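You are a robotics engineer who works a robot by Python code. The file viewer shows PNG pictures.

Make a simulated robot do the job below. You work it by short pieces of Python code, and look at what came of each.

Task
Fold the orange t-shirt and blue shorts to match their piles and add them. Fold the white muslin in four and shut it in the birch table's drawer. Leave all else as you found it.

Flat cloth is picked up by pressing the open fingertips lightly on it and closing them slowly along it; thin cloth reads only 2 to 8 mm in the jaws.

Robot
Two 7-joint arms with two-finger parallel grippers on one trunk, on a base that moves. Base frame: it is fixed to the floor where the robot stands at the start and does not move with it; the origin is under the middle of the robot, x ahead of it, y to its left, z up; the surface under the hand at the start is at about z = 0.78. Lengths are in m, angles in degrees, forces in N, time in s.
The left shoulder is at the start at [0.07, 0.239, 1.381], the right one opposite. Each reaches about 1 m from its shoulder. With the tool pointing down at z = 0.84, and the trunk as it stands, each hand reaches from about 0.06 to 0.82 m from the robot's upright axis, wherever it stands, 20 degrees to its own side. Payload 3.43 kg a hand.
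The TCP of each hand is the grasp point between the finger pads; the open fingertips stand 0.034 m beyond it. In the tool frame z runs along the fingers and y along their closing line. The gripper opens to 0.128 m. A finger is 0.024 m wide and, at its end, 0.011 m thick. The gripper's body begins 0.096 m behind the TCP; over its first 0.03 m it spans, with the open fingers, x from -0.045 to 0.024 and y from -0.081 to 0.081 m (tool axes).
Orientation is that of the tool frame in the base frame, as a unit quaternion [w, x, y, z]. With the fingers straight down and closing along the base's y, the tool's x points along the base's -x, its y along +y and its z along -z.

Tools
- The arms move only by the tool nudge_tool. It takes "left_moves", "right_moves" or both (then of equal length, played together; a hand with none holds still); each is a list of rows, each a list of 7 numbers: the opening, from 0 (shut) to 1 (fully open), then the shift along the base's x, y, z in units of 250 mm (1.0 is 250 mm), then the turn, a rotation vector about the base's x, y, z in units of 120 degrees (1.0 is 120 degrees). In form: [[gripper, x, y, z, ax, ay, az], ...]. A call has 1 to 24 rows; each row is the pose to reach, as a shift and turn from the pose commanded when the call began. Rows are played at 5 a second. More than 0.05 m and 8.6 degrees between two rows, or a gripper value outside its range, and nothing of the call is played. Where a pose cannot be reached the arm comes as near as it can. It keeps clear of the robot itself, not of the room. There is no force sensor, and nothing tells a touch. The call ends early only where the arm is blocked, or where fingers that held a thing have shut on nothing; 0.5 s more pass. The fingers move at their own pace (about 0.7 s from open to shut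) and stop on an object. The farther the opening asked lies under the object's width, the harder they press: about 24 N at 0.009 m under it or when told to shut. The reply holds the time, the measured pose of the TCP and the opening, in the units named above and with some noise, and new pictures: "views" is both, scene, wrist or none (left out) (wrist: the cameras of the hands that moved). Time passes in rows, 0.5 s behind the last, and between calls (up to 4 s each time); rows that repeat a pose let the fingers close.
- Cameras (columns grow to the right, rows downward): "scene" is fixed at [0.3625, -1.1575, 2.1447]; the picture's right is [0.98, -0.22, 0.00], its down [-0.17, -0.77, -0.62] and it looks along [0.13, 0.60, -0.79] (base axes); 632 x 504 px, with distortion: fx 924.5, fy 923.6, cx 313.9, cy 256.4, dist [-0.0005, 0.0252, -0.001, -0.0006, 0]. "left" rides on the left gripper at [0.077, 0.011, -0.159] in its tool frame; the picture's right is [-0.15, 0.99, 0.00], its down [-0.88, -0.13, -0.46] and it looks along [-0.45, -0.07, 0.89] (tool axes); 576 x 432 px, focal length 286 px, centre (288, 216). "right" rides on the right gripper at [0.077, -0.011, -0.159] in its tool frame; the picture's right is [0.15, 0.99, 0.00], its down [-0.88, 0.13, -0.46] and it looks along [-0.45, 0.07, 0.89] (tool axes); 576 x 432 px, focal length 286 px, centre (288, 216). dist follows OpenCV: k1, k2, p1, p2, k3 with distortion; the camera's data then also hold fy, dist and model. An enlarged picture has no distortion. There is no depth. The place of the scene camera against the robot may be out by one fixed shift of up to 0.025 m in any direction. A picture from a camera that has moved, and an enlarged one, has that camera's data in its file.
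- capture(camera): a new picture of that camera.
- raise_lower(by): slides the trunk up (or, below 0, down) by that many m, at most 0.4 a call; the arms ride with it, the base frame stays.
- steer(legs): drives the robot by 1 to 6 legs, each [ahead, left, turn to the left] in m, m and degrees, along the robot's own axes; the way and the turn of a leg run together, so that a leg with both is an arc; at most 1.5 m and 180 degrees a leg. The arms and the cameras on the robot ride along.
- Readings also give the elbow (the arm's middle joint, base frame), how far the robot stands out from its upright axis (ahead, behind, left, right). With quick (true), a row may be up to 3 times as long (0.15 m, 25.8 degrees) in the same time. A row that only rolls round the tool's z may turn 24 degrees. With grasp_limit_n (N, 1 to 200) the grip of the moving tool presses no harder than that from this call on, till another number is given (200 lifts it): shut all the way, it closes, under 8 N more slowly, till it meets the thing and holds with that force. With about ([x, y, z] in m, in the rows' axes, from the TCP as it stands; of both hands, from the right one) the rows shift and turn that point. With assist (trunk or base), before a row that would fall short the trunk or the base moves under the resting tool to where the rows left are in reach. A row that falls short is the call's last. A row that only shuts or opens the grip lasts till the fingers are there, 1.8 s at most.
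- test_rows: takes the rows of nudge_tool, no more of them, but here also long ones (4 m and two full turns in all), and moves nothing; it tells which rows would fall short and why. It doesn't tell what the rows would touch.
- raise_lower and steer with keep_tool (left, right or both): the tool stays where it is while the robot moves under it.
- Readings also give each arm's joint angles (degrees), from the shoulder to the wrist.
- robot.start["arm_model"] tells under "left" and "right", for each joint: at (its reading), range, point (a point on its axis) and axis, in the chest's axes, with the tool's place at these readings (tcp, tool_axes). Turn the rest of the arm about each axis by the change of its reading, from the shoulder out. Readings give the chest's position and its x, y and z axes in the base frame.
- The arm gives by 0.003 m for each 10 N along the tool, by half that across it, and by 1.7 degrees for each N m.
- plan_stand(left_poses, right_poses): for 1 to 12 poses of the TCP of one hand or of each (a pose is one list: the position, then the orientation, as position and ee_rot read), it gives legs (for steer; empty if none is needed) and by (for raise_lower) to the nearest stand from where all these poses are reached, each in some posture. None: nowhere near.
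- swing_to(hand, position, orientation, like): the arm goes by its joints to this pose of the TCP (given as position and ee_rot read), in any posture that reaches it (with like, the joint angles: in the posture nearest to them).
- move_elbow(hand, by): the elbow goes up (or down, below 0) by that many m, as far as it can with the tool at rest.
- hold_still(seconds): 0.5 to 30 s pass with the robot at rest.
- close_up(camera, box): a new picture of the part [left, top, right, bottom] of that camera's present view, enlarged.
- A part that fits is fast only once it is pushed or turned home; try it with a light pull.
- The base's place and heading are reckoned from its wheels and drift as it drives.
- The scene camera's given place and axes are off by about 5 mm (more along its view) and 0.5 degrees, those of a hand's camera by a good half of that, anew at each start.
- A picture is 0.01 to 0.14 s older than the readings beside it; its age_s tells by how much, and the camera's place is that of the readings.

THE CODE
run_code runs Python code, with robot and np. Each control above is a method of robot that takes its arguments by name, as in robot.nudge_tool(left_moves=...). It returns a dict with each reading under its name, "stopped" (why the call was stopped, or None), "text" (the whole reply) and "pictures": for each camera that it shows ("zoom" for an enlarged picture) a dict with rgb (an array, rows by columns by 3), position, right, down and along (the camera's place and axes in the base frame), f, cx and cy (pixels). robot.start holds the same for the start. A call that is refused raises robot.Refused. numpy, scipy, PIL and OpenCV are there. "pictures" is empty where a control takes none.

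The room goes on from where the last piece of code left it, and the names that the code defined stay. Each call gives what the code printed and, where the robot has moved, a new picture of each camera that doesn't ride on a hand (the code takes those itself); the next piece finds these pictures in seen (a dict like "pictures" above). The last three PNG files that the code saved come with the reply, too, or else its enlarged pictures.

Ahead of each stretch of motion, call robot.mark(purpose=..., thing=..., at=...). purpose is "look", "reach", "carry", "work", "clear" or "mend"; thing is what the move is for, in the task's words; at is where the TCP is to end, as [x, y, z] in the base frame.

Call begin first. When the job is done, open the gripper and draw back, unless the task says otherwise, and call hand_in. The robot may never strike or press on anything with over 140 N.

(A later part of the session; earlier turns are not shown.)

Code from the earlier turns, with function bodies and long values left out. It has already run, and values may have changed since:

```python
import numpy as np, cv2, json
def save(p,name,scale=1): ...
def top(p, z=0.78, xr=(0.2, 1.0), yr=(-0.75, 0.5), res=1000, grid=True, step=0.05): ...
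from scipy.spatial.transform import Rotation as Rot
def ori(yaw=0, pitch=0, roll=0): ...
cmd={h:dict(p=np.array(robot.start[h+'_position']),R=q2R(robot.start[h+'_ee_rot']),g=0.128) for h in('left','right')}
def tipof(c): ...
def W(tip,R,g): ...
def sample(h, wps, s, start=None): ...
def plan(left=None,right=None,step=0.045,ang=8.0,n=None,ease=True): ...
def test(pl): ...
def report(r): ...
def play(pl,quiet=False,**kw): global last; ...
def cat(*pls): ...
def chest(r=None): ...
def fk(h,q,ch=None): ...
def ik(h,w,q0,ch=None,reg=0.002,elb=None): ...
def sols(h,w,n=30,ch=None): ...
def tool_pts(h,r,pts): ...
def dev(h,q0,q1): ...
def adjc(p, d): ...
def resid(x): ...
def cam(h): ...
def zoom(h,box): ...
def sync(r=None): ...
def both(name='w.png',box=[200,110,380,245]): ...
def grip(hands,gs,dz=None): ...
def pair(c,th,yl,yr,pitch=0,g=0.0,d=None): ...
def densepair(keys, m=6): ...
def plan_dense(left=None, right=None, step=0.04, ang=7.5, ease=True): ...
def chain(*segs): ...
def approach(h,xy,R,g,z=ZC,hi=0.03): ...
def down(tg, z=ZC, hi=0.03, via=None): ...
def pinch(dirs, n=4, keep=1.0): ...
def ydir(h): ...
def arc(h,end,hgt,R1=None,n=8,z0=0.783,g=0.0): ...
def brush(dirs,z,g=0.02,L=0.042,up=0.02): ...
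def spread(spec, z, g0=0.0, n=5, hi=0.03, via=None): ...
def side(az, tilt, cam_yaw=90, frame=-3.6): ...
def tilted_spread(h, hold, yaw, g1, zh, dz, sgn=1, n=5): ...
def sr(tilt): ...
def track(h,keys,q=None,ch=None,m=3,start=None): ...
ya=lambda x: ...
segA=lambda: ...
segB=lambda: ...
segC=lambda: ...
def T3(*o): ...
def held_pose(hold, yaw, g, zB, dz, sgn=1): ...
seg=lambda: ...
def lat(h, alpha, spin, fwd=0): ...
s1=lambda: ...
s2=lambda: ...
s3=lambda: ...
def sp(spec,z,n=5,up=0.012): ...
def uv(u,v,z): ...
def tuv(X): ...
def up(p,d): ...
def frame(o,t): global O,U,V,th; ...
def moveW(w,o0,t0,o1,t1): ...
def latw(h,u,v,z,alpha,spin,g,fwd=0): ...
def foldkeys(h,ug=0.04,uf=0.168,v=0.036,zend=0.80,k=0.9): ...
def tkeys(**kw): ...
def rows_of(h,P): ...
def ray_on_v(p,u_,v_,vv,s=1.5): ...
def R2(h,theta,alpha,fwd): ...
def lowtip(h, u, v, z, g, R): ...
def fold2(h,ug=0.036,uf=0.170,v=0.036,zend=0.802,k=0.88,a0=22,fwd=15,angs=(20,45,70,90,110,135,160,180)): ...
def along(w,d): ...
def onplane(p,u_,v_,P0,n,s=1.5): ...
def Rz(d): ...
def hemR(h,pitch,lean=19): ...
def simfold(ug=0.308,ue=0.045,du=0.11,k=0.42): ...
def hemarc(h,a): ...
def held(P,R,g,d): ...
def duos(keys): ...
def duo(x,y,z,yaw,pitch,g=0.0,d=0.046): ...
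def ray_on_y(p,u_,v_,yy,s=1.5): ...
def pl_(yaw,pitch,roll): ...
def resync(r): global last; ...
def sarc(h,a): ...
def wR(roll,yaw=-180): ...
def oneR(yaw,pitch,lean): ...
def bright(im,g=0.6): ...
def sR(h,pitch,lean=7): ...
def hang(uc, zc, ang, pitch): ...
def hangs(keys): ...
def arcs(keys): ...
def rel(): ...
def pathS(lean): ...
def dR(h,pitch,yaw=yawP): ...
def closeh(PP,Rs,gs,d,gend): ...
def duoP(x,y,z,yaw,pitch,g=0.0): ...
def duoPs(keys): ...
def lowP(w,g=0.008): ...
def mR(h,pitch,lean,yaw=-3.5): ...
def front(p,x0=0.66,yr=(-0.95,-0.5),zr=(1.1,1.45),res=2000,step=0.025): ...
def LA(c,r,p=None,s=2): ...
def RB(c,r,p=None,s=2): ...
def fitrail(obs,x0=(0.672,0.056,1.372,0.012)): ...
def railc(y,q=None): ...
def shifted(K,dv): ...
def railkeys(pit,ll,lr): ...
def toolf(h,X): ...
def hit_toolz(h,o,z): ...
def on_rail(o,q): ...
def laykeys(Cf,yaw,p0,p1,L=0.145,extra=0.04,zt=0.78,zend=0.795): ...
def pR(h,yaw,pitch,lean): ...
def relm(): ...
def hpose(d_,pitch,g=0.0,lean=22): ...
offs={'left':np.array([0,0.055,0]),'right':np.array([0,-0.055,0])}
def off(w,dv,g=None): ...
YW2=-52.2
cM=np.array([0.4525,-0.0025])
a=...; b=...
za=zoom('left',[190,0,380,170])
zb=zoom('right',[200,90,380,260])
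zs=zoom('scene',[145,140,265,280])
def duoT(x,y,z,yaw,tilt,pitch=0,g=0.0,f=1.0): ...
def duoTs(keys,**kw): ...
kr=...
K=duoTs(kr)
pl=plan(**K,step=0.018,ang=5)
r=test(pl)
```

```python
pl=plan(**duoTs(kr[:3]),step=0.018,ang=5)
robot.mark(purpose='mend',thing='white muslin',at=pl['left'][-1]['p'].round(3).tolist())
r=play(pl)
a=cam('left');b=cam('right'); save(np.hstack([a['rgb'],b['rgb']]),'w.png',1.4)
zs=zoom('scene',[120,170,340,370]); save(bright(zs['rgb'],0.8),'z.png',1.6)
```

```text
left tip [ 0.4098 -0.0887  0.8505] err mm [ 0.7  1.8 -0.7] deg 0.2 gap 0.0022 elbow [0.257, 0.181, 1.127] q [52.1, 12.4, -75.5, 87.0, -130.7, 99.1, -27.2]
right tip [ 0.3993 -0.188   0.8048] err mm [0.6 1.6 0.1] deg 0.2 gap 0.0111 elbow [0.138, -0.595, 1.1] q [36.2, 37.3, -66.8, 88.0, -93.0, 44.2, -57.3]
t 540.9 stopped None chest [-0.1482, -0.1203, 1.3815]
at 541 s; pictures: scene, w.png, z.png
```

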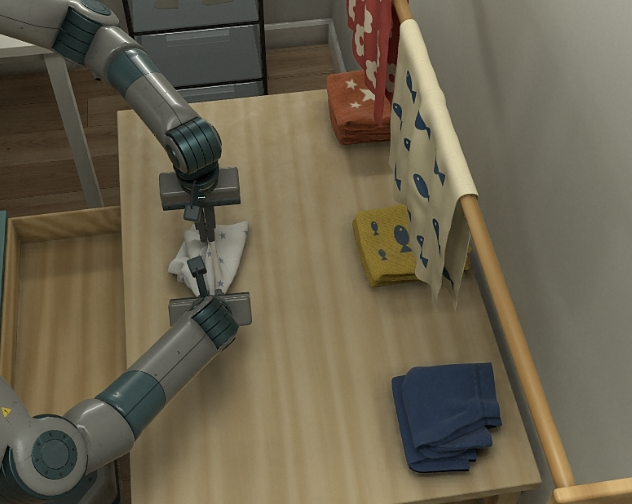

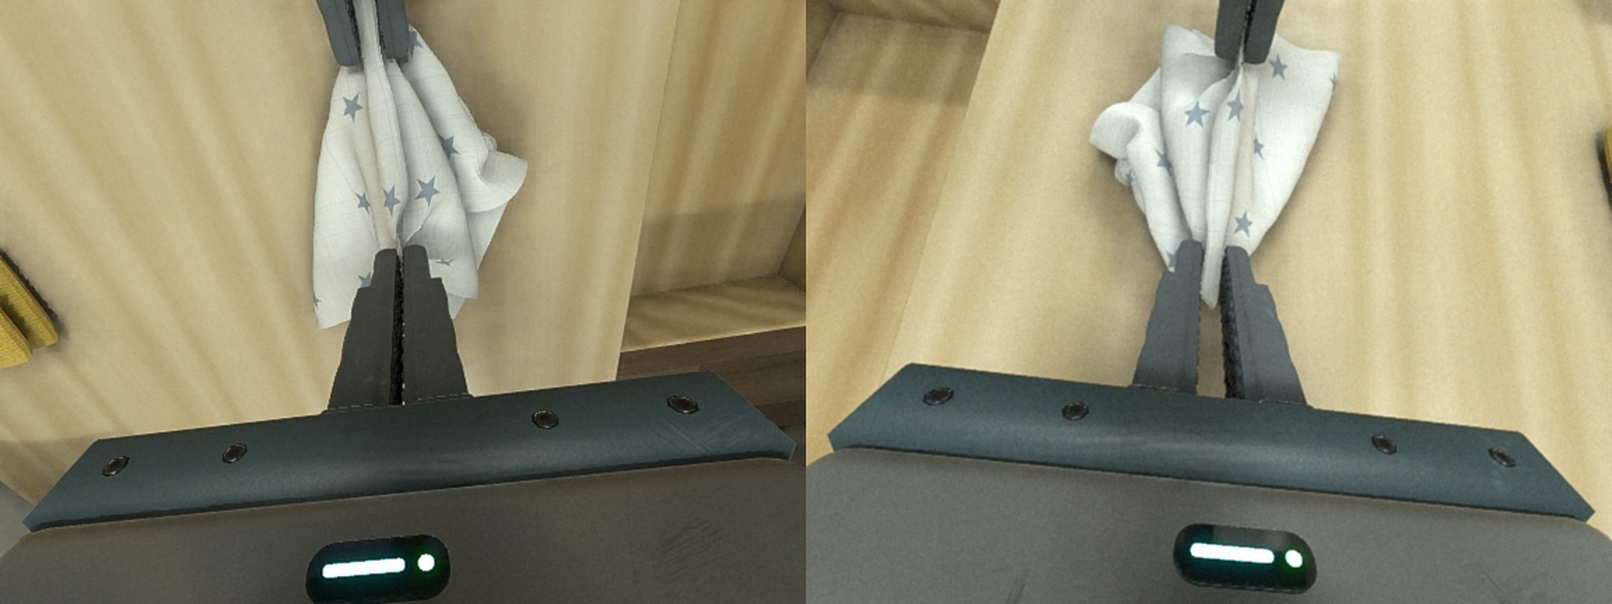

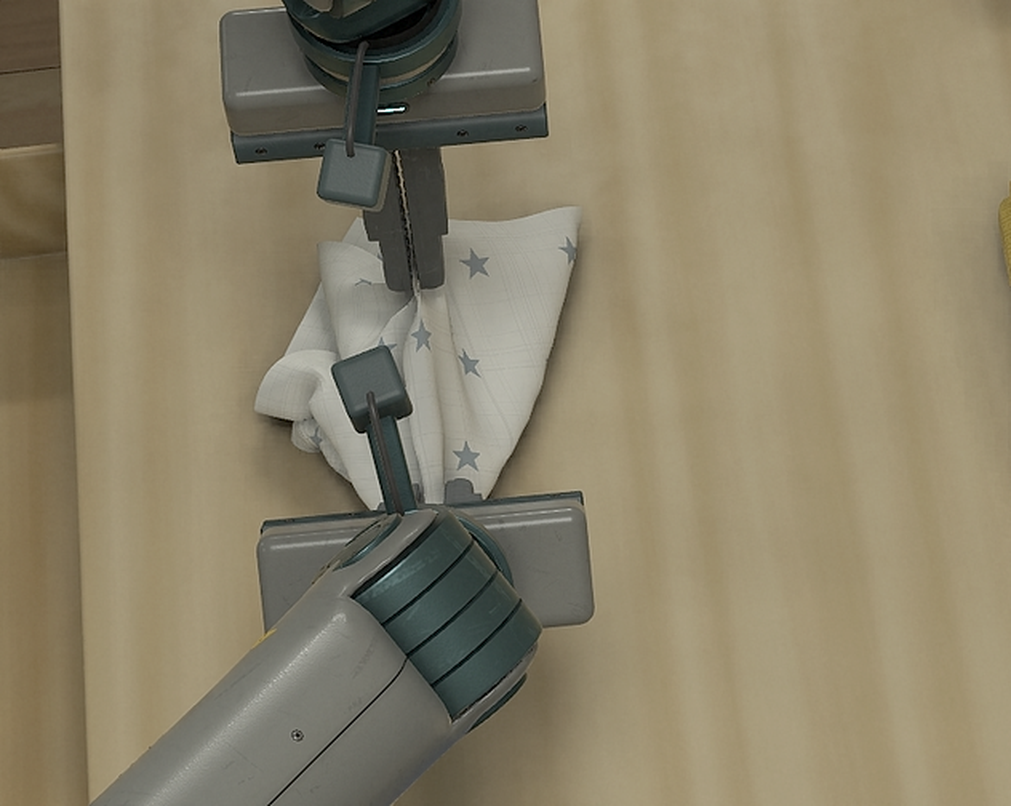

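```python
za=zoom('left',[200,60,420,260]); zb=zoom('right',[180,0,400,200])
save(np.hstack([za['rgb'],zb['rgb']]),'w.png',1.55)
zs=zoom('scene',[160,212,260,302]); save(bright(zs['rgb'],0.8),'z.png',1.8)
```

```text
at 541 s; pictures: w.png, z.png
```

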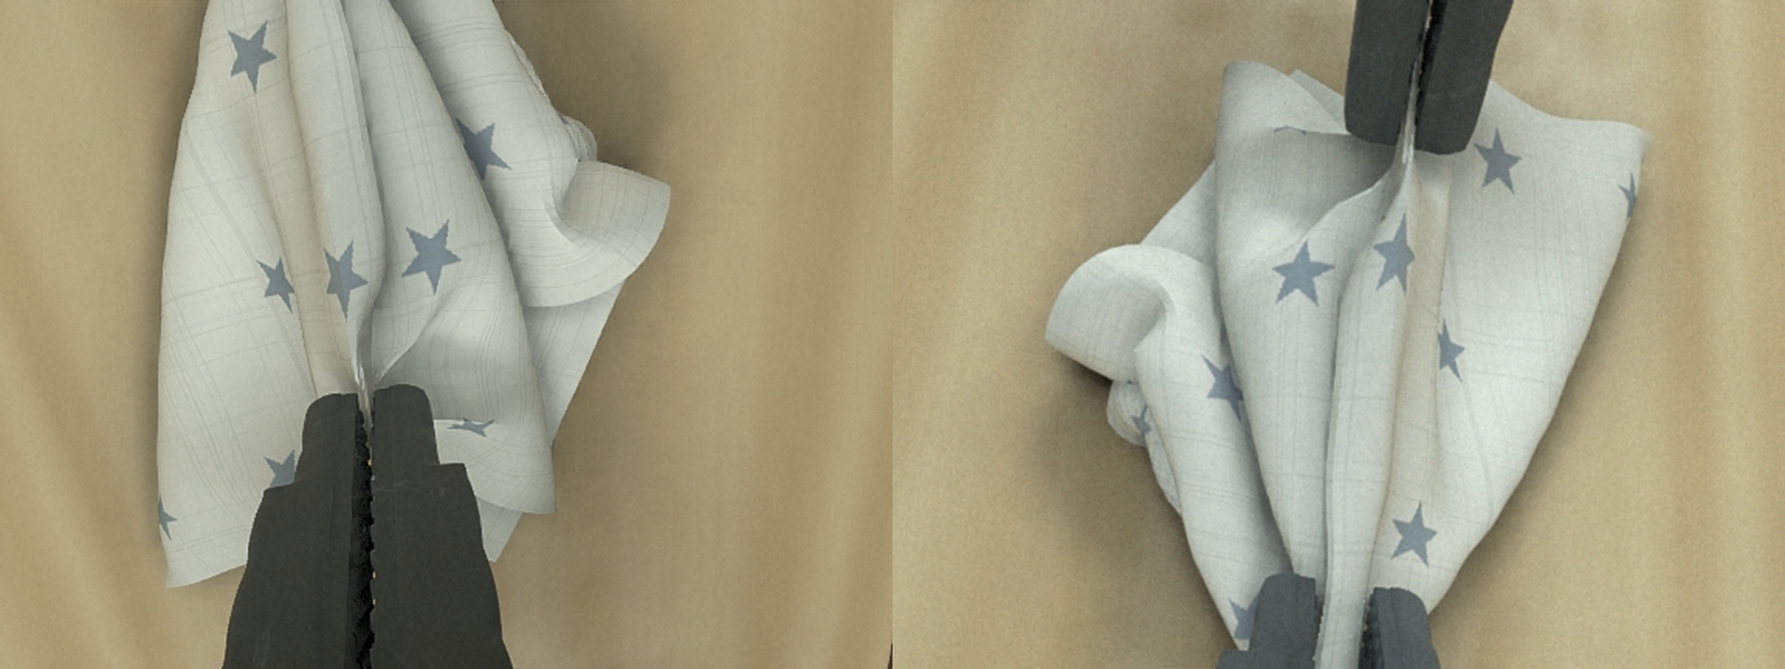

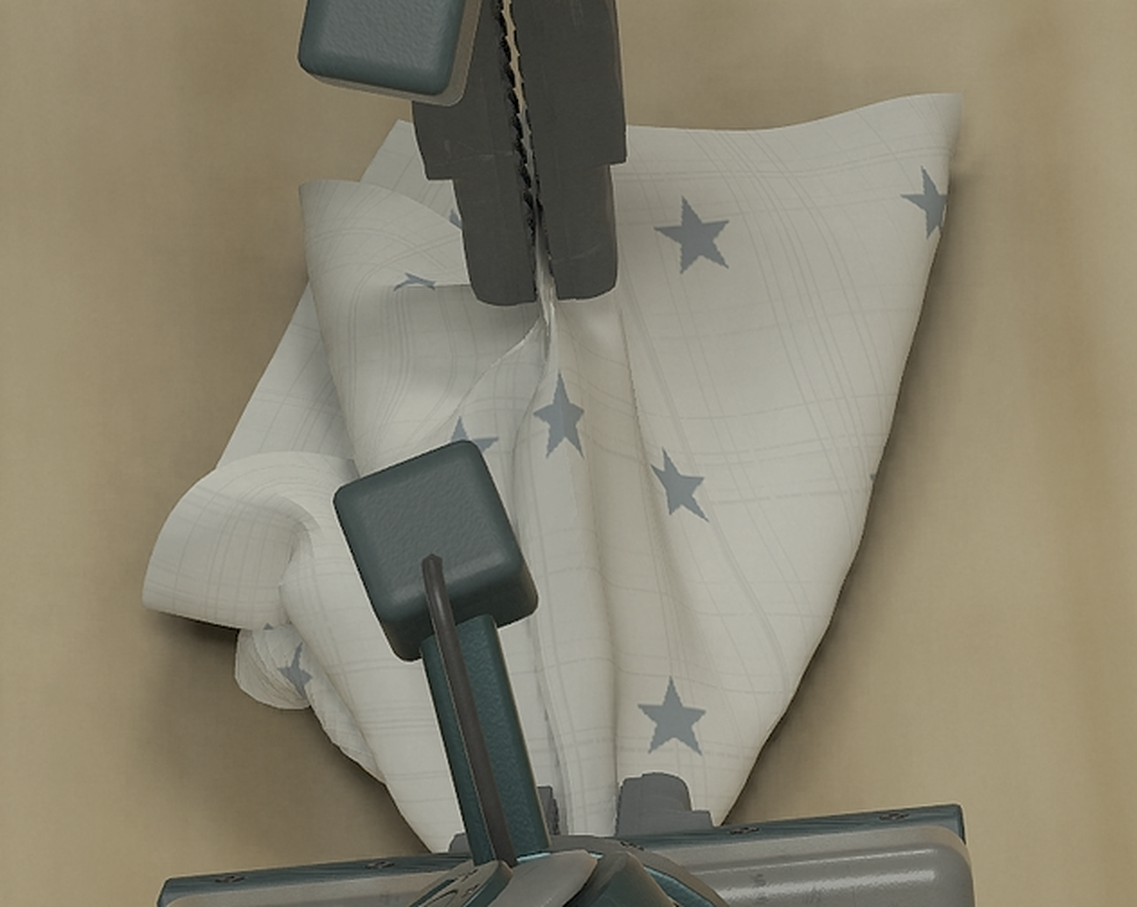

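```python
Rr0=cmd['right']['R']; Tr0=tipof(cmd['right']); axr=Rr0.apply([0,0,1])
L0=dict(cmd['left'])
pl=chain(lambda:{'right':[W(Tr0,Rr0,0.032)]},
  lambda:plan(right=[W(Tr0-axr*0.05,Rr0,0.035),W([0.42,-0.30,0.88],pR('right',-3,0,45),0.045),W([0.45,-0.34,0.90],pR('right',0,0,45),0.05),W([0.46,-0.345,0.90],pR('right',0,0,45),0.05)],
              left=[W(tipof(L0)+[0,0,0.01],L0['R'],0),W([0.43,-0.08,0.94],ori(62,4,0),0),W([0.48,-0.075,1.07],ori(30,14,-3),0),W([0.53,-0.07,1.185],ori(0,25,-5),0)],step=0.04))
r=test(pl)
if 'every row' in r['text']:
    robot.mark(purpose='mend',thing='white muslin',at=pl['left'][-1]['p'].round(3).tolist())
    r=play(pl)
    a=cam('left');b=cam('right'); save(np.hstack([a['rgb'],b['rgb']]),'w.png',1.4)
    zs=zoom('scene',[180,40,400,300]); save(bright(zs['rgb'],0.8),'z.png',1.8)
```

```text
15 rows: every row is in reach
left tip [ 0.5305 -0.0678  1.1844] err mm [ 0.6  2.2 -0.6] deg 0.4 gap 0.0022 elbow [0.318, 0.268, 1.343] q [83.3, 24.4, -72.9, 104.8, -116.2, 95.0, -103.6]
right tip [ 0.46   -0.343   0.8994] err mm [ 0.2  2.  -0.5] deg 0.3 gap 0.0481 elbow [0.148, -0.651, 1.168] q [44.5, 46.6, -58.8, 78.7, -73.7, 64.6, -78.4]
t 545.5 stopped None chest [-0.1477, -0.1204, 1.3806]
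at 547 s; pictures: scene, w.png, z.png
```

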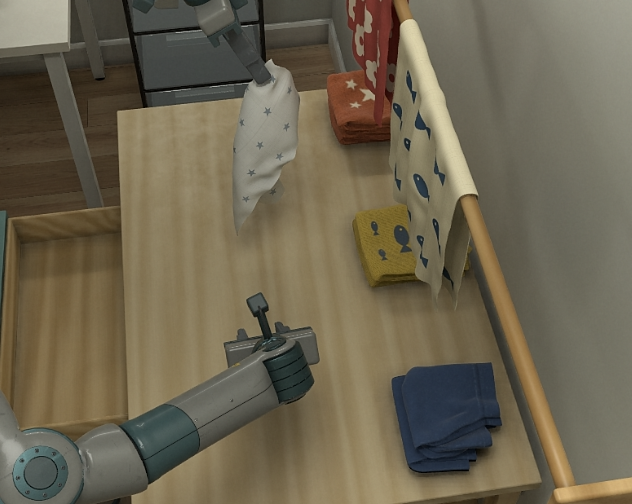

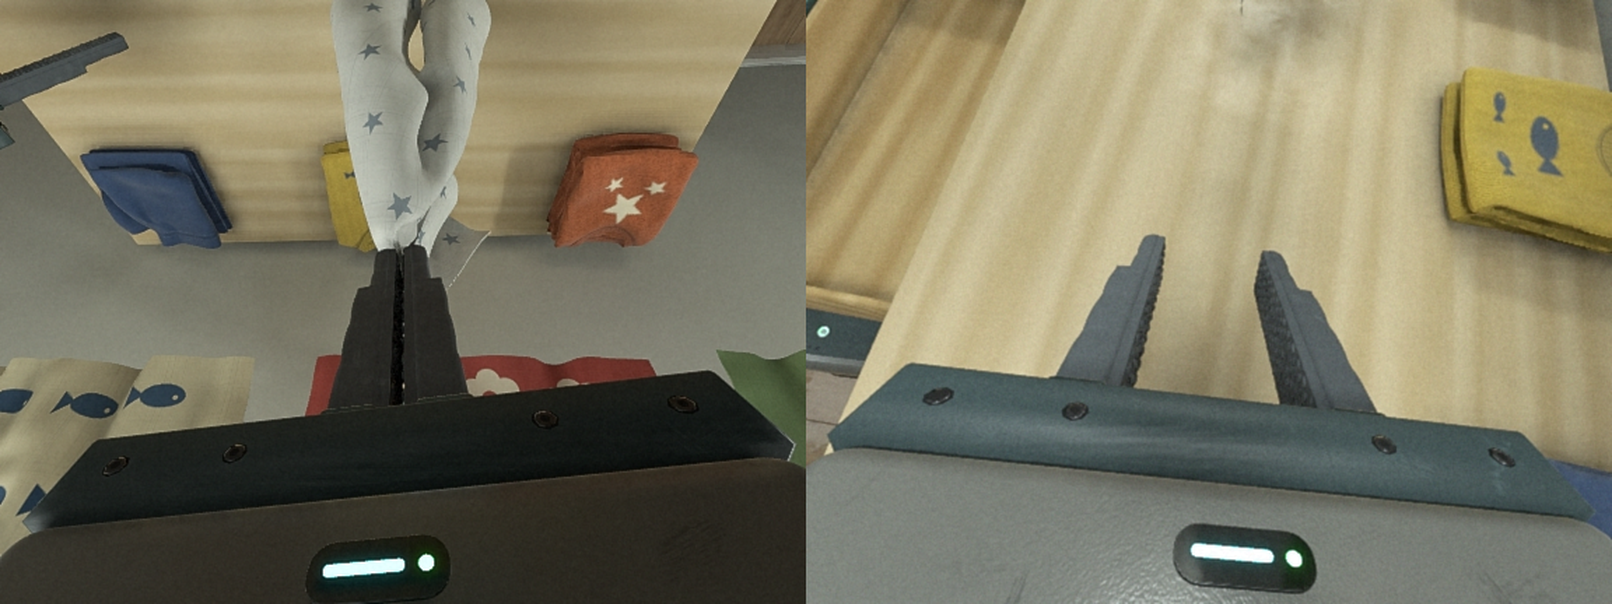

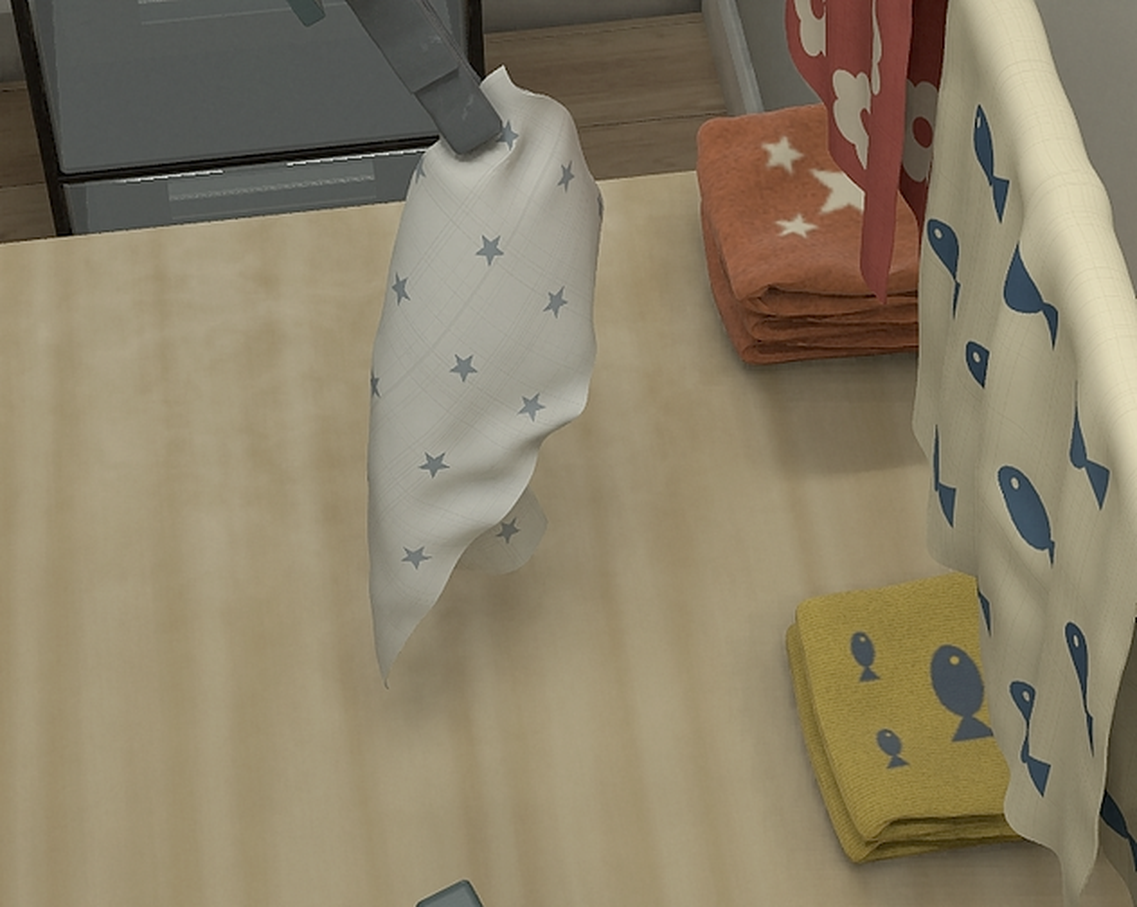

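```python
T3((zs,386,688,1.8),(b,1241-806,12,1.4))
pl=plan(left=[W([0.565,-0.065,1.18],ori(0,25,-5),0),W([0.51,-0.06,1.115],ori(0,22,-5),0),W([0.41,-0.055,1.01],ori(0,15,-8),0)],step=0.025)
r=test(pl)
if 'every row' in r['text']:
    robot.mark(purpose='mend',thing='white muslin',at=pl['left'][-1]['p'].round(3).tolist())
    r=play(pl)
    a=cam('left');b=cam('right'); save(np.hstack([a['rgb'],b['rgb']]),'w.png',1.4)
    zs=zoom('scene',[140,100,360,300]); save(bright(zs['rgb'],0.8),'z.png',1.8)
```

```text
[ 0.4622 -0.1146  0.8648] [0.0024 0.0024]
12 rows: every row is in reach
left tip [ 0.4102 -0.0525  1.0094] err mm [ 0.3  2.3 -0.5] deg 0.4 gap 0.0022 elbow [0.271, 0.3139, 1.233] q [66.4, 31.1, -78.7, 118.4, -122.5, 88.8, -95.6]
right tip [ 0.4604 -0.3434  0.9   ] err mm [0.4 1.6 0.1] deg 0.2 gap 0.0481 elbow [0.149, -0.651, 1.168] q [44.6, 46.6, -58.8, 78.6, -73.7, 64.7, -78.4]
t 550.2 stopped None chest [-0.1481, -0.1203, 1.3801]
at 551 s; pictures: scene, w.png, z.png
```

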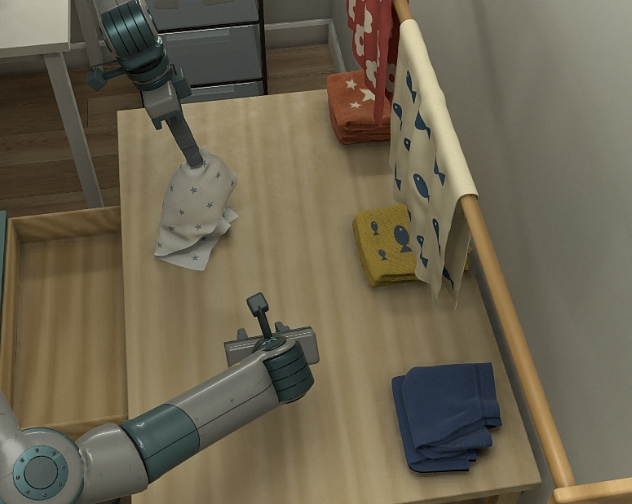

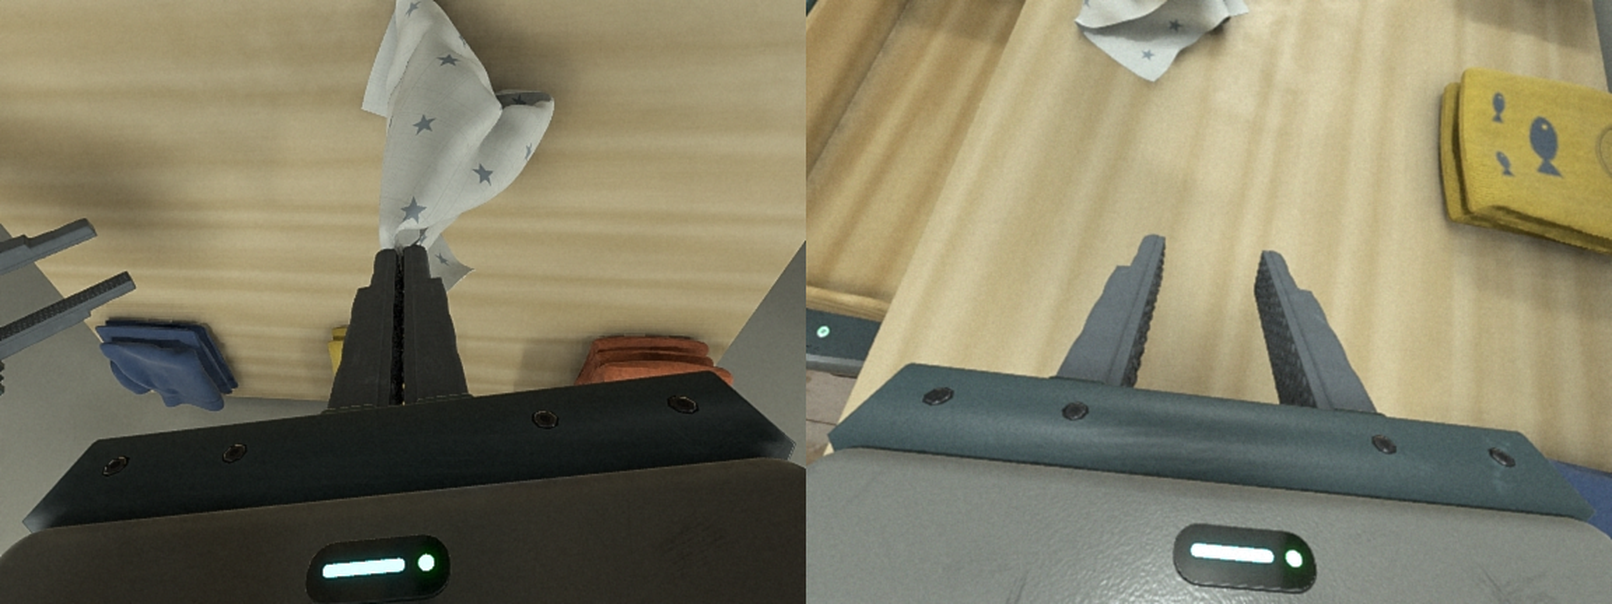

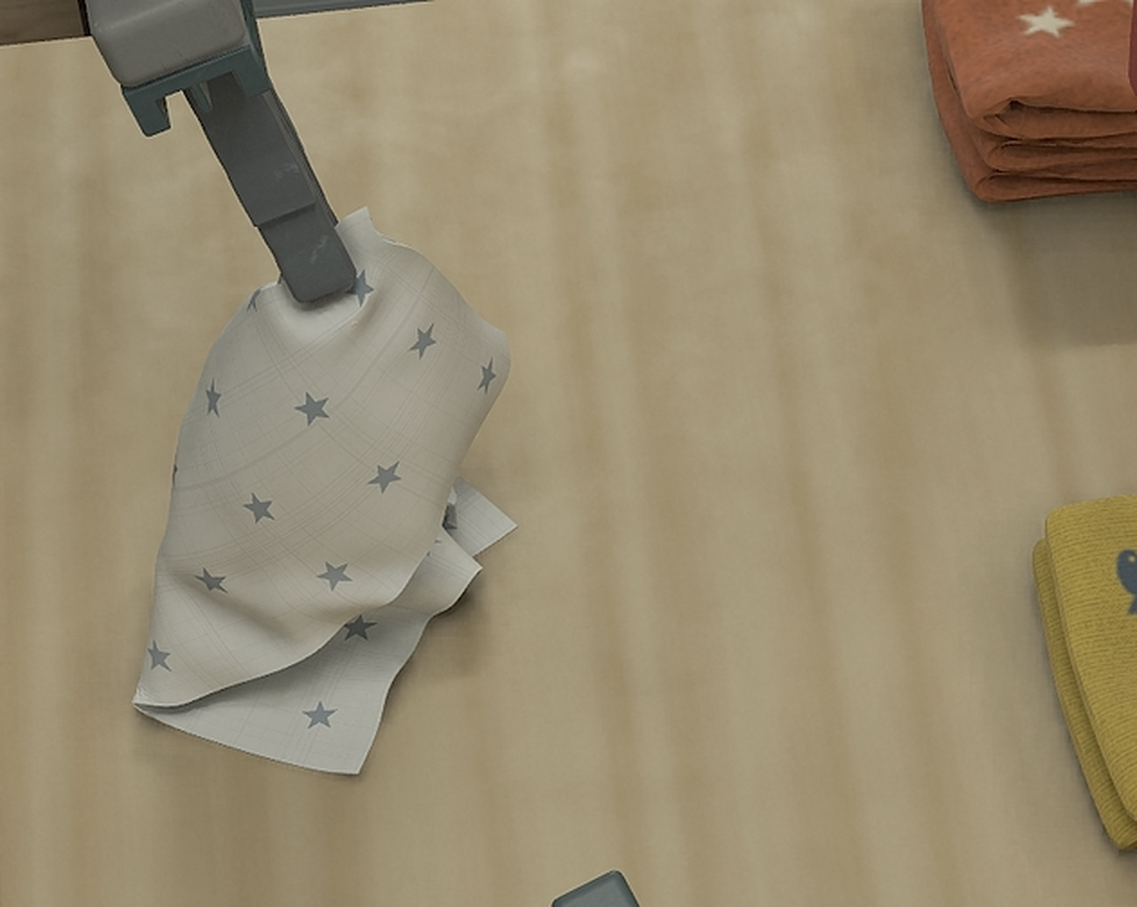

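```python
pl=plan(left=[W([0.365,0.015,0.955],ori(-10,8,-8),0),W([0.32,0.10,0.885],ori(-25,2,-8),0),W([0.29,0.18,0.815],ori(-35,0,-10),0)],step=0.028)
r=test(pl)
if 'every row' in r['text']:
    robot.mark(purpose='mend',thing='white muslin',at=pl['left'][-1]['p'].round(3).tolist())
    r=play(pl)
    a=cam('left');b=cam('right'); save(np.hstack([a['rgb'],b['rgb']]),'w.png',1.4)
    zs=zoom('scene',[100,110,320,300]); save(bright(zs['rgb'],0.8),'z.png',1.8)
    save(top(zs,0.781,(0.24,0.56),(-0.2,0.24),2200),'t.png')
```

```text
13 rows: every row is in reach
left tip [0.2899 0.182  0.815 ] err mm [0. 2. 0.] deg 0.5 gap 0.0022 elbow [0.106, 0.474, 1.228] q [51.1, 59.9, -89.9, 112.1, -116.3, 59.2, -158.6]
right tip [ 0.4604 -0.3424  0.9003] err mm [0.4 2.6 0.4] deg 0.2 gap 0.0481 elbow [0.149, -0.65, 1.168] q [44.6, 46.5, -58.8, 78.5, -73.6, 64.8, -78.4]
t 555.5 stopped None chest [-0.1489, -0.119, 1.3801]
at 556 s; pictures: scene, w.png, z.png, t.png
```

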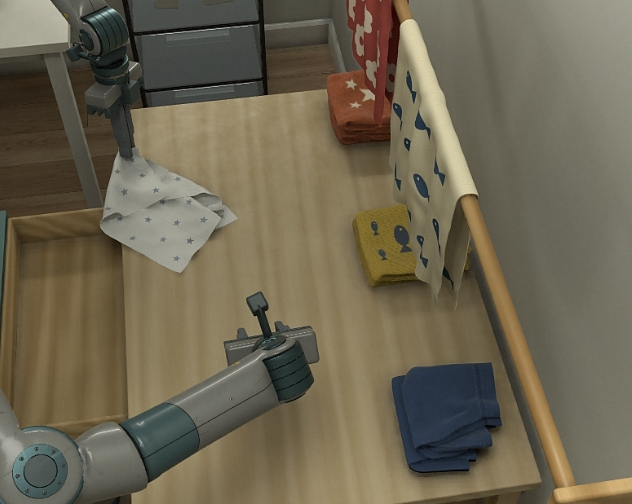

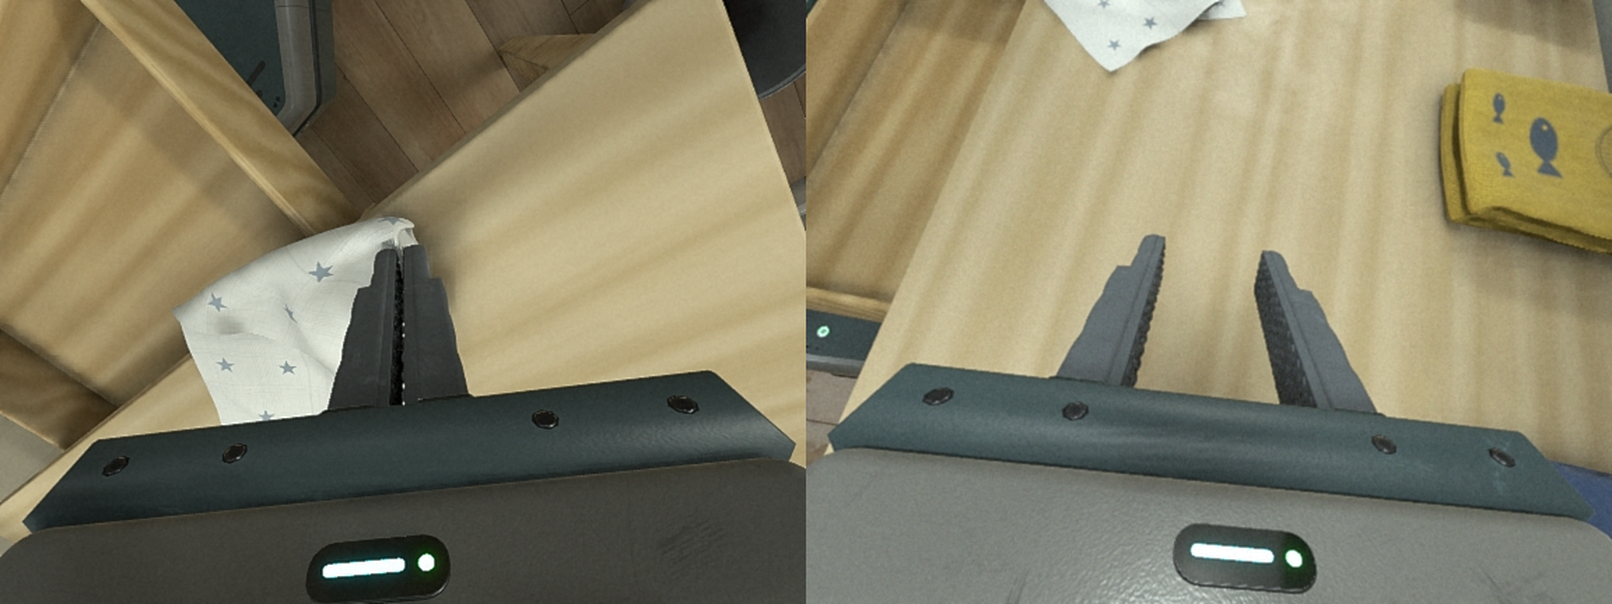

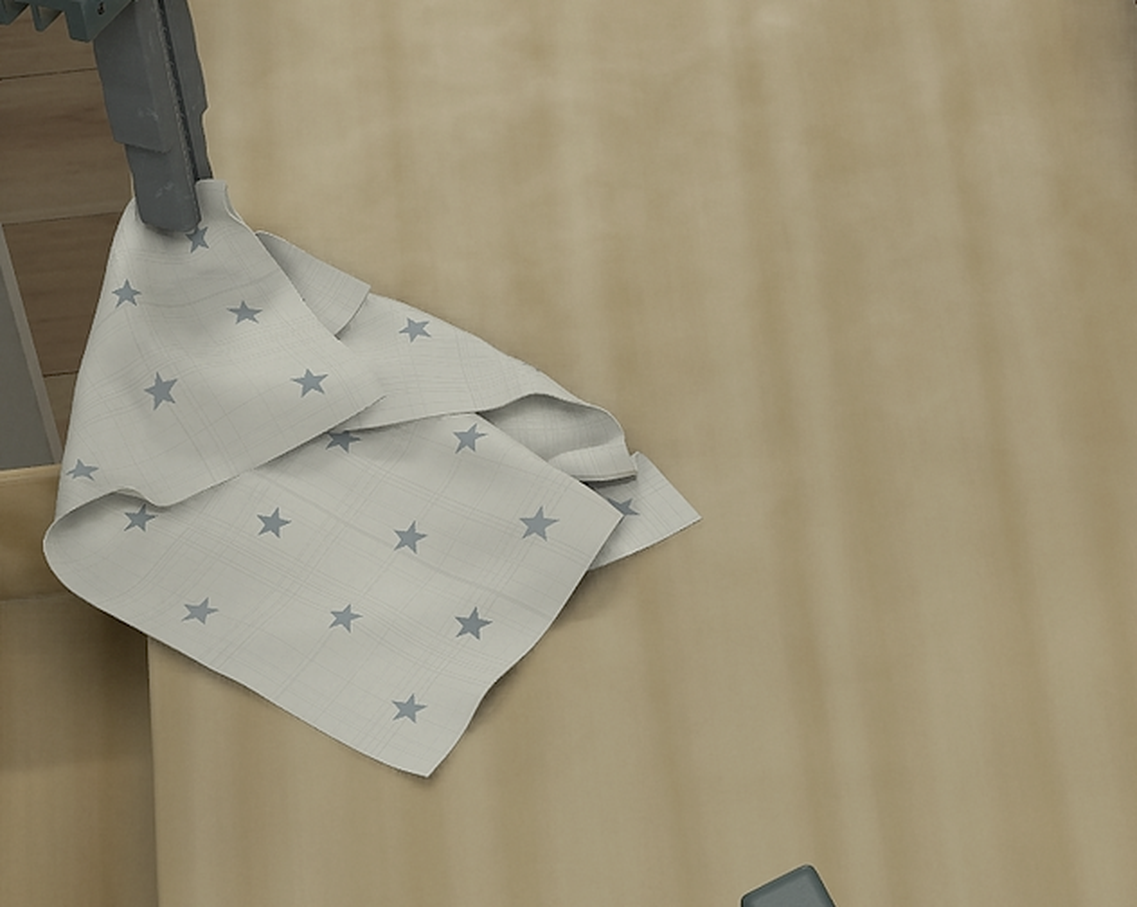

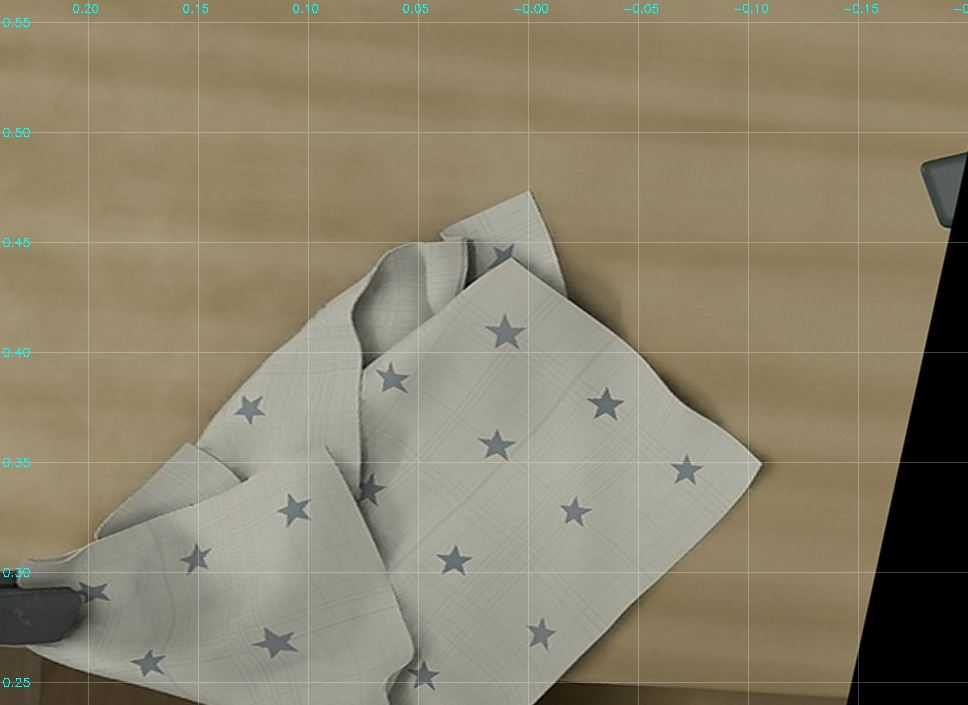

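```python
LEAN={'left':15,'right':15}
def cornerP(P,hem_head,inw=0.026,along=0.027,z=0.781):
    # pad place of the pressing finger; hem_head: heading from the corner along the hem; returns place
    return np.array([*(np.array(P)+along*np.array([np.cos(np.radians(hem_head[0])),np.sin(np.radians(hem_head[0]))])+inw*np.array([np.cos(np.radians(hem_head[1])),np.sin(np.radians(hem_head[1]))])),z])
psi=-40; dO=Rz(psi).apply([1,0,0]); G1=0.044
PR_=cornerP((0.351,-0.107),(50,138)); Rr1=pR('right',psi,-2,15)
GR=held(PR_,Rr1,G1,dO)
L0=dict(cmd['left']); TL=tipof(L0)
pl=chain(lambda:{'left':[W(TL+[0,0,-0.008],L0['R'],0.03)]},
  lambda:plan(left=[W(TL+[0,0,0.035],L0['R'],0.04),W([0.38,0.15,0.89],ori(5,0,-8),0.044),W([0.48,0.09,0.88],pR('left',-35,0,15),0.044)],
              right=[W([0.44,-0.29,0.90],pR('right',-10,0,37),0.048),W([0.40,-0.18,0.87],pR('right',-28,-1,23),0.045),off(GR,[0,0,0.045])]))
r=test(pl)
if 'every row' in r['text']:
    robot.mark(purpose='mend',thing='white muslin',at=pl['right'][-1]['p'].round(3).tolist())
    r=play(pl)
    a=cam('left');b=cam('right'); save(np.hstack([a['rgb'],b['rgb']]),'w.png',1.4)
    save(np.hstack([top(p_,0.782,(0.26,0.54),(-0.16,0.12),2600,step=0.025) for p_ in(a,b)]),'t.png')
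```

```text
16 rows: every row is in reach
left tip [0.4803 0.0926 0.8792] err mm [ 0.5  2.7 -0.8] deg 0.3 gap 0.0424 elbow [0.243, 0.338, 1.207] q [60.7, 34.8, -75.8, 75.8, -97.0, 80.1, -87.8]
right tip [ 0.3667 -0.0813  0.8253] err mm [0.9 1.7 0. ] deg 0.2 gap 0.0451 elbow [0.212, -0.46, 1.087] q [44.1, 17.9, -76.1, 99.7, -137.7, 79.5, 24.9]
t 560.2 stopped None chest [-0.1478, -0.118, 1.381]
at 560 s; pictures: scene, w.png, t.png
```

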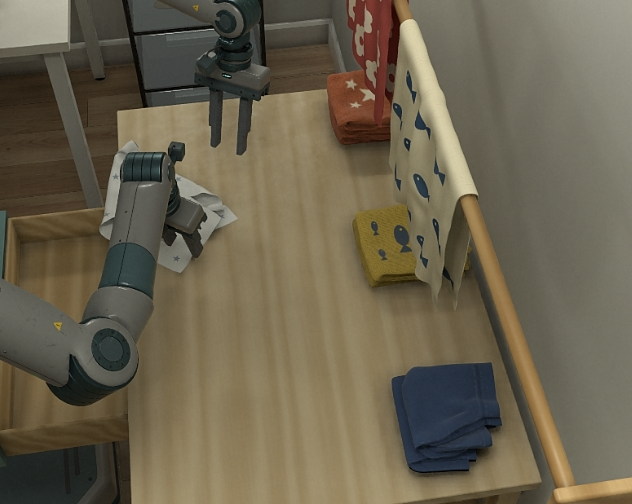

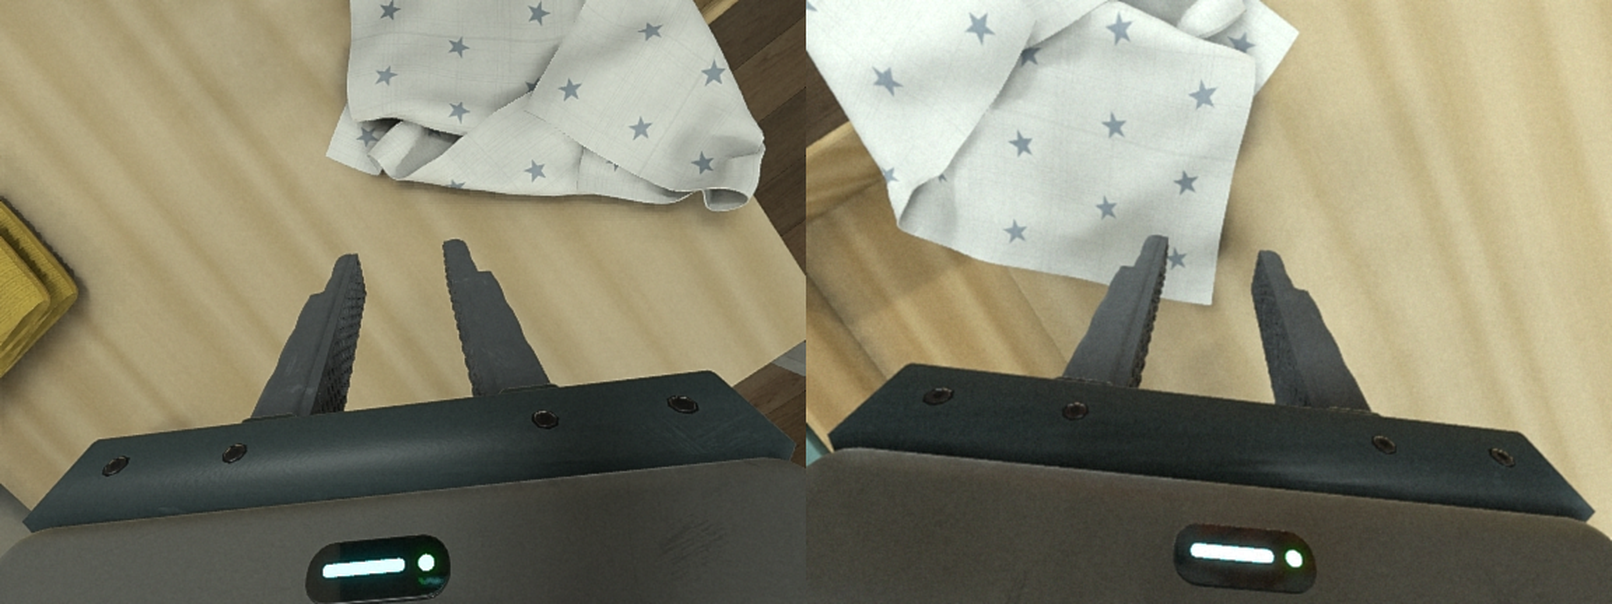

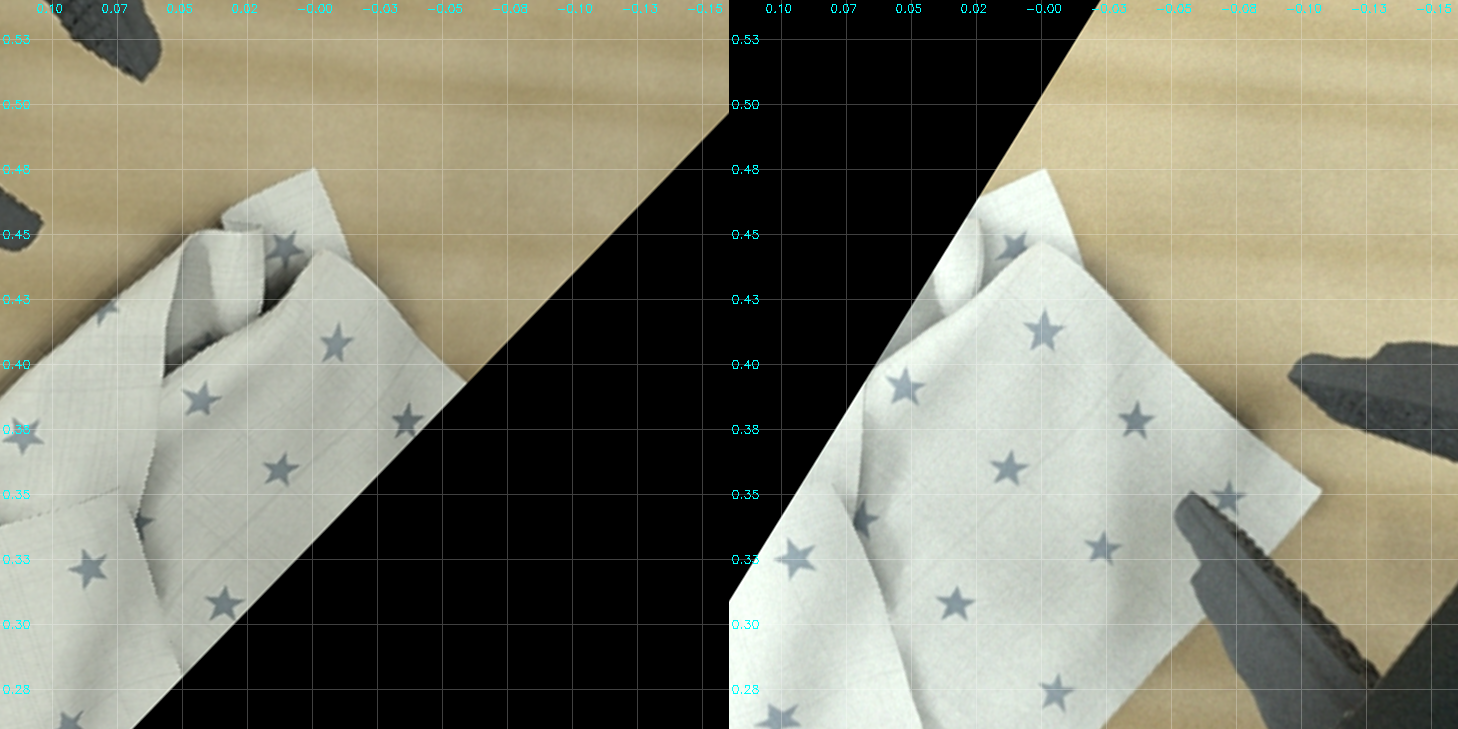

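```python
PR_=cornerP((0.351,-0.108),(49,138),inw=0.027,z=0.7812); GR=held(PR_,Rr1,G1,dO)
pl=down({'right':(tipof(GR)[:2],Rr1,G1,tipof(GR)[2])},hi=0.025)
robot.mark(purpose='mend',thing='white muslin',at=pl['right'][-1]['p'].round(3).tolist())
r=play(pl)
ez=(np.array(r['right_position'])-cmd['right']['p'])[2]
if 0.0012<ez<0.0045:
    r=play(closeh({'right':PR_},{'right':Rr1},(0.034,0.026,0.018,0.010,0.004,0.0),dO,0.003))
zb=zoom('right',[200,110,400,260]); save(zb,'w.png',1.6)
zs=zoom('scene',[130,190,260,290]); save(bright(zs['rgb'],0.8),'z.png',1.5)
```

```text
left tip [0.4796 0.0925 0.8799] err mm [-0.2  2.6 -0.1] deg 0.3 gap 0.0424 elbow [0.243, 0.338, 1.207] q [60.7, 34.8, -75.8, 75.7, -97.0, 80.0, -87.8]
right tip [ 0.366  -0.0819  0.7842] err mm [0.4 1.9 3.7] deg 0.3 gap 0.0451 elbow [0.2, -0.455, 1.074] q [41.7, 17.1, -77.4, 94.6, -140.1, 74.7, 22.9]
t 561.4 stopped None chest [-0.1493, -0.1183, 1.3812]
left tip [0.4802 0.0926 0.8793] err mm [ 0.4  2.7 -0.7] deg 0.3 gap 0.0424 elbow [0.243, 0.338, 1.207] q [60.7, 34.8, -75.8, 75.7, -97.0, 80.1, -87.8]
right tip [ 0.3523 -0.0695  0.7845] err mm [2.3 1.  3.3] deg 0.4 gap 0.0019 elbow [0.196, -0.448, 1.068] q [40.9, 16.2, -77.9, 96.1, -141.9, 75.8, 25.1]
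t 562.8 stopped None chest [-0.1484, -0.1181, 1.381]
at 563 s; pictures: scene, w.png, z.png
```

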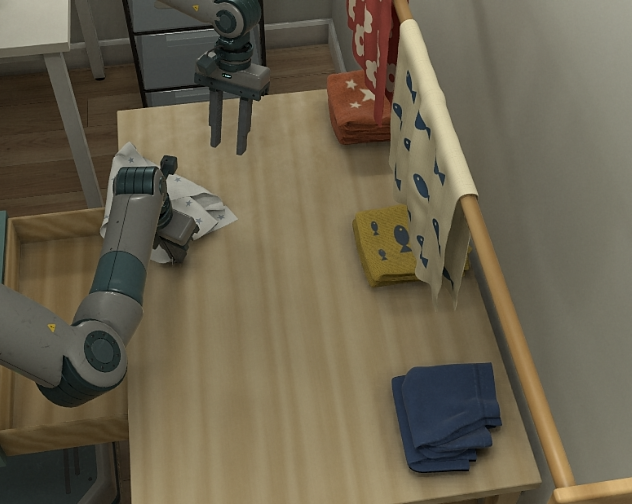

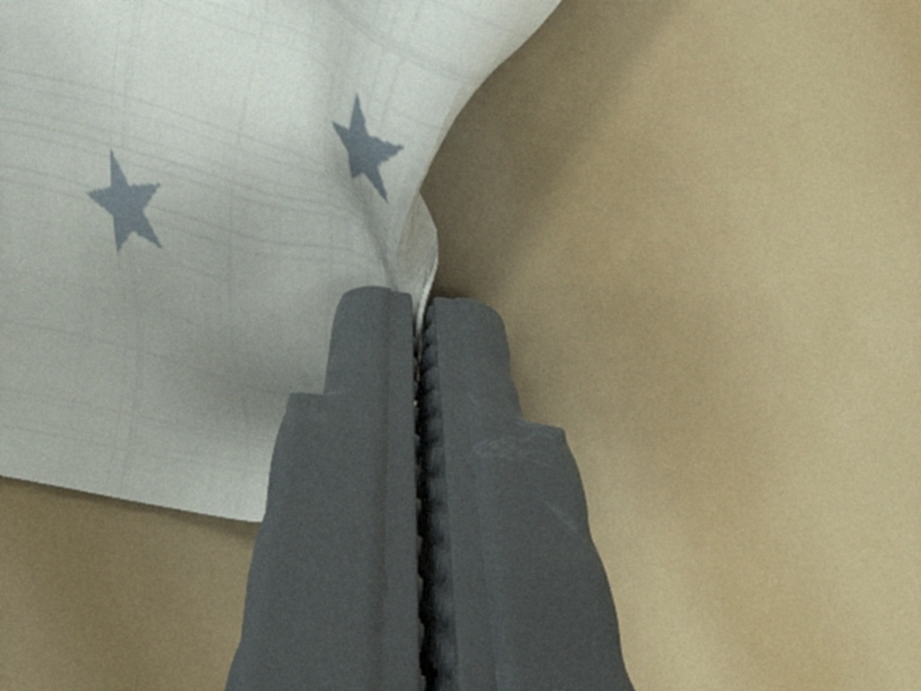

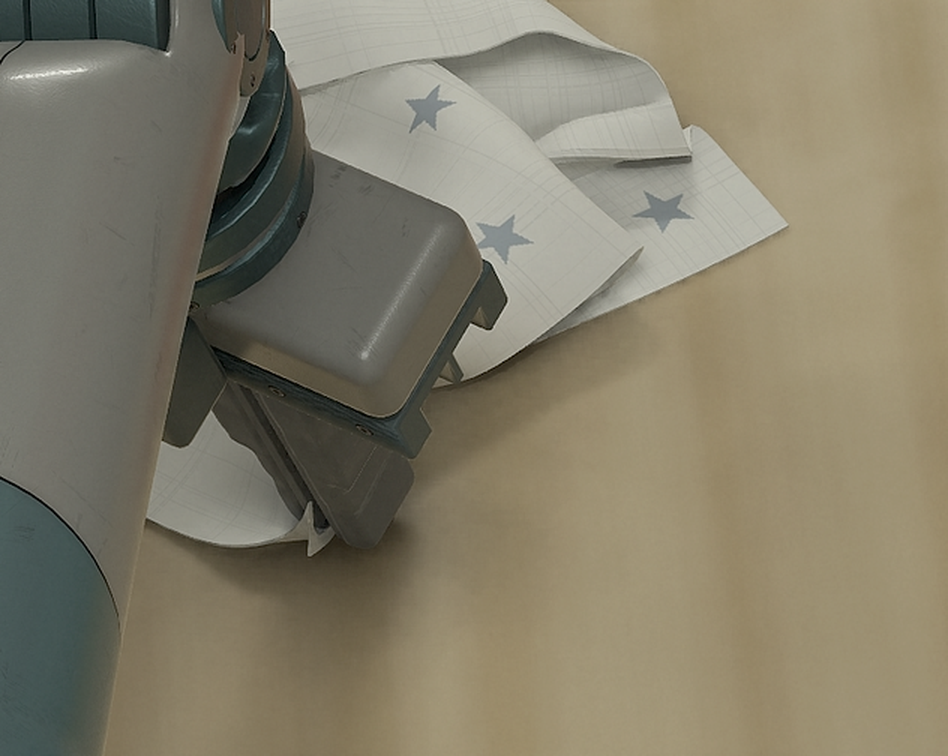

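```python
TR=tipof(cmd['right']); psiL=-60; dL=Rz(psiL).apply([1,0,0]); Rl1=pR('left',psiL,-2,12)
PL_=cornerP((0.475,-0.001),(203,113),inw=0.025,z=0.7812); GL=held(PL_,Rl1,G1,dL)
pl=plan(right=[W(TR+[0,-0.008,0.02],Rr1,0),W(TR+[0.0,-0.05,0.035],pR('right',-36,-2,15),0),W(TR+[0.005,-0.09,0.035],pR('right',-33,-2,15),0)],
        left=[W([0.478,0.08,0.875],pR('left',-38,0,15),G1),W([0.468,0.03,0.852],pR('left',-50,-1,13),G1),off(GL,[0,0,0.05])],step=0.022,ang=6)
r=test(pl)
if 'every row' in r['text']:
    robot.mark(purpose='mend',thing='white muslin',at=pl['left'][-1]['p'].round(3).tolist())
    r=play(pl)
    a=cam('left');b=cam('right'); save(np.hstack([a['rgb'],b['rgb']]),'w.png',1.4)
    s=cam('scene');save(np.hstack([top(p_,0.782,(0.3,0.55),(-0.16,0.12),2600,step=0.025) for p_ in(a,s)]),'t.png')
```

```text
7 rows: every row is in reach
left tip [ 0.4516 -0.006   0.83  ] err mm [ 0.5  1.5 -0.5] deg 0.4 gap 0.0424 elbow [0.275, 0.25, 1.183] q [60.5, 21.9, -83.3, 72.0, -103.0, 81.5, -100.6]
right tip [ 0.3549 -0.1593  0.8166] err mm [0.  1.2 0.4] deg 0.2 gap 0.0019 elbow [0.19, -0.535, 1.102] q [43.3, 28.4, -76.4, 105.2, -133.8, 74.8, 15.2]
t 564.7 stopped None chest [-0.1479, -0.1193, 1.381]
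at 565 s; pictures: scene, w.png, t.png
```

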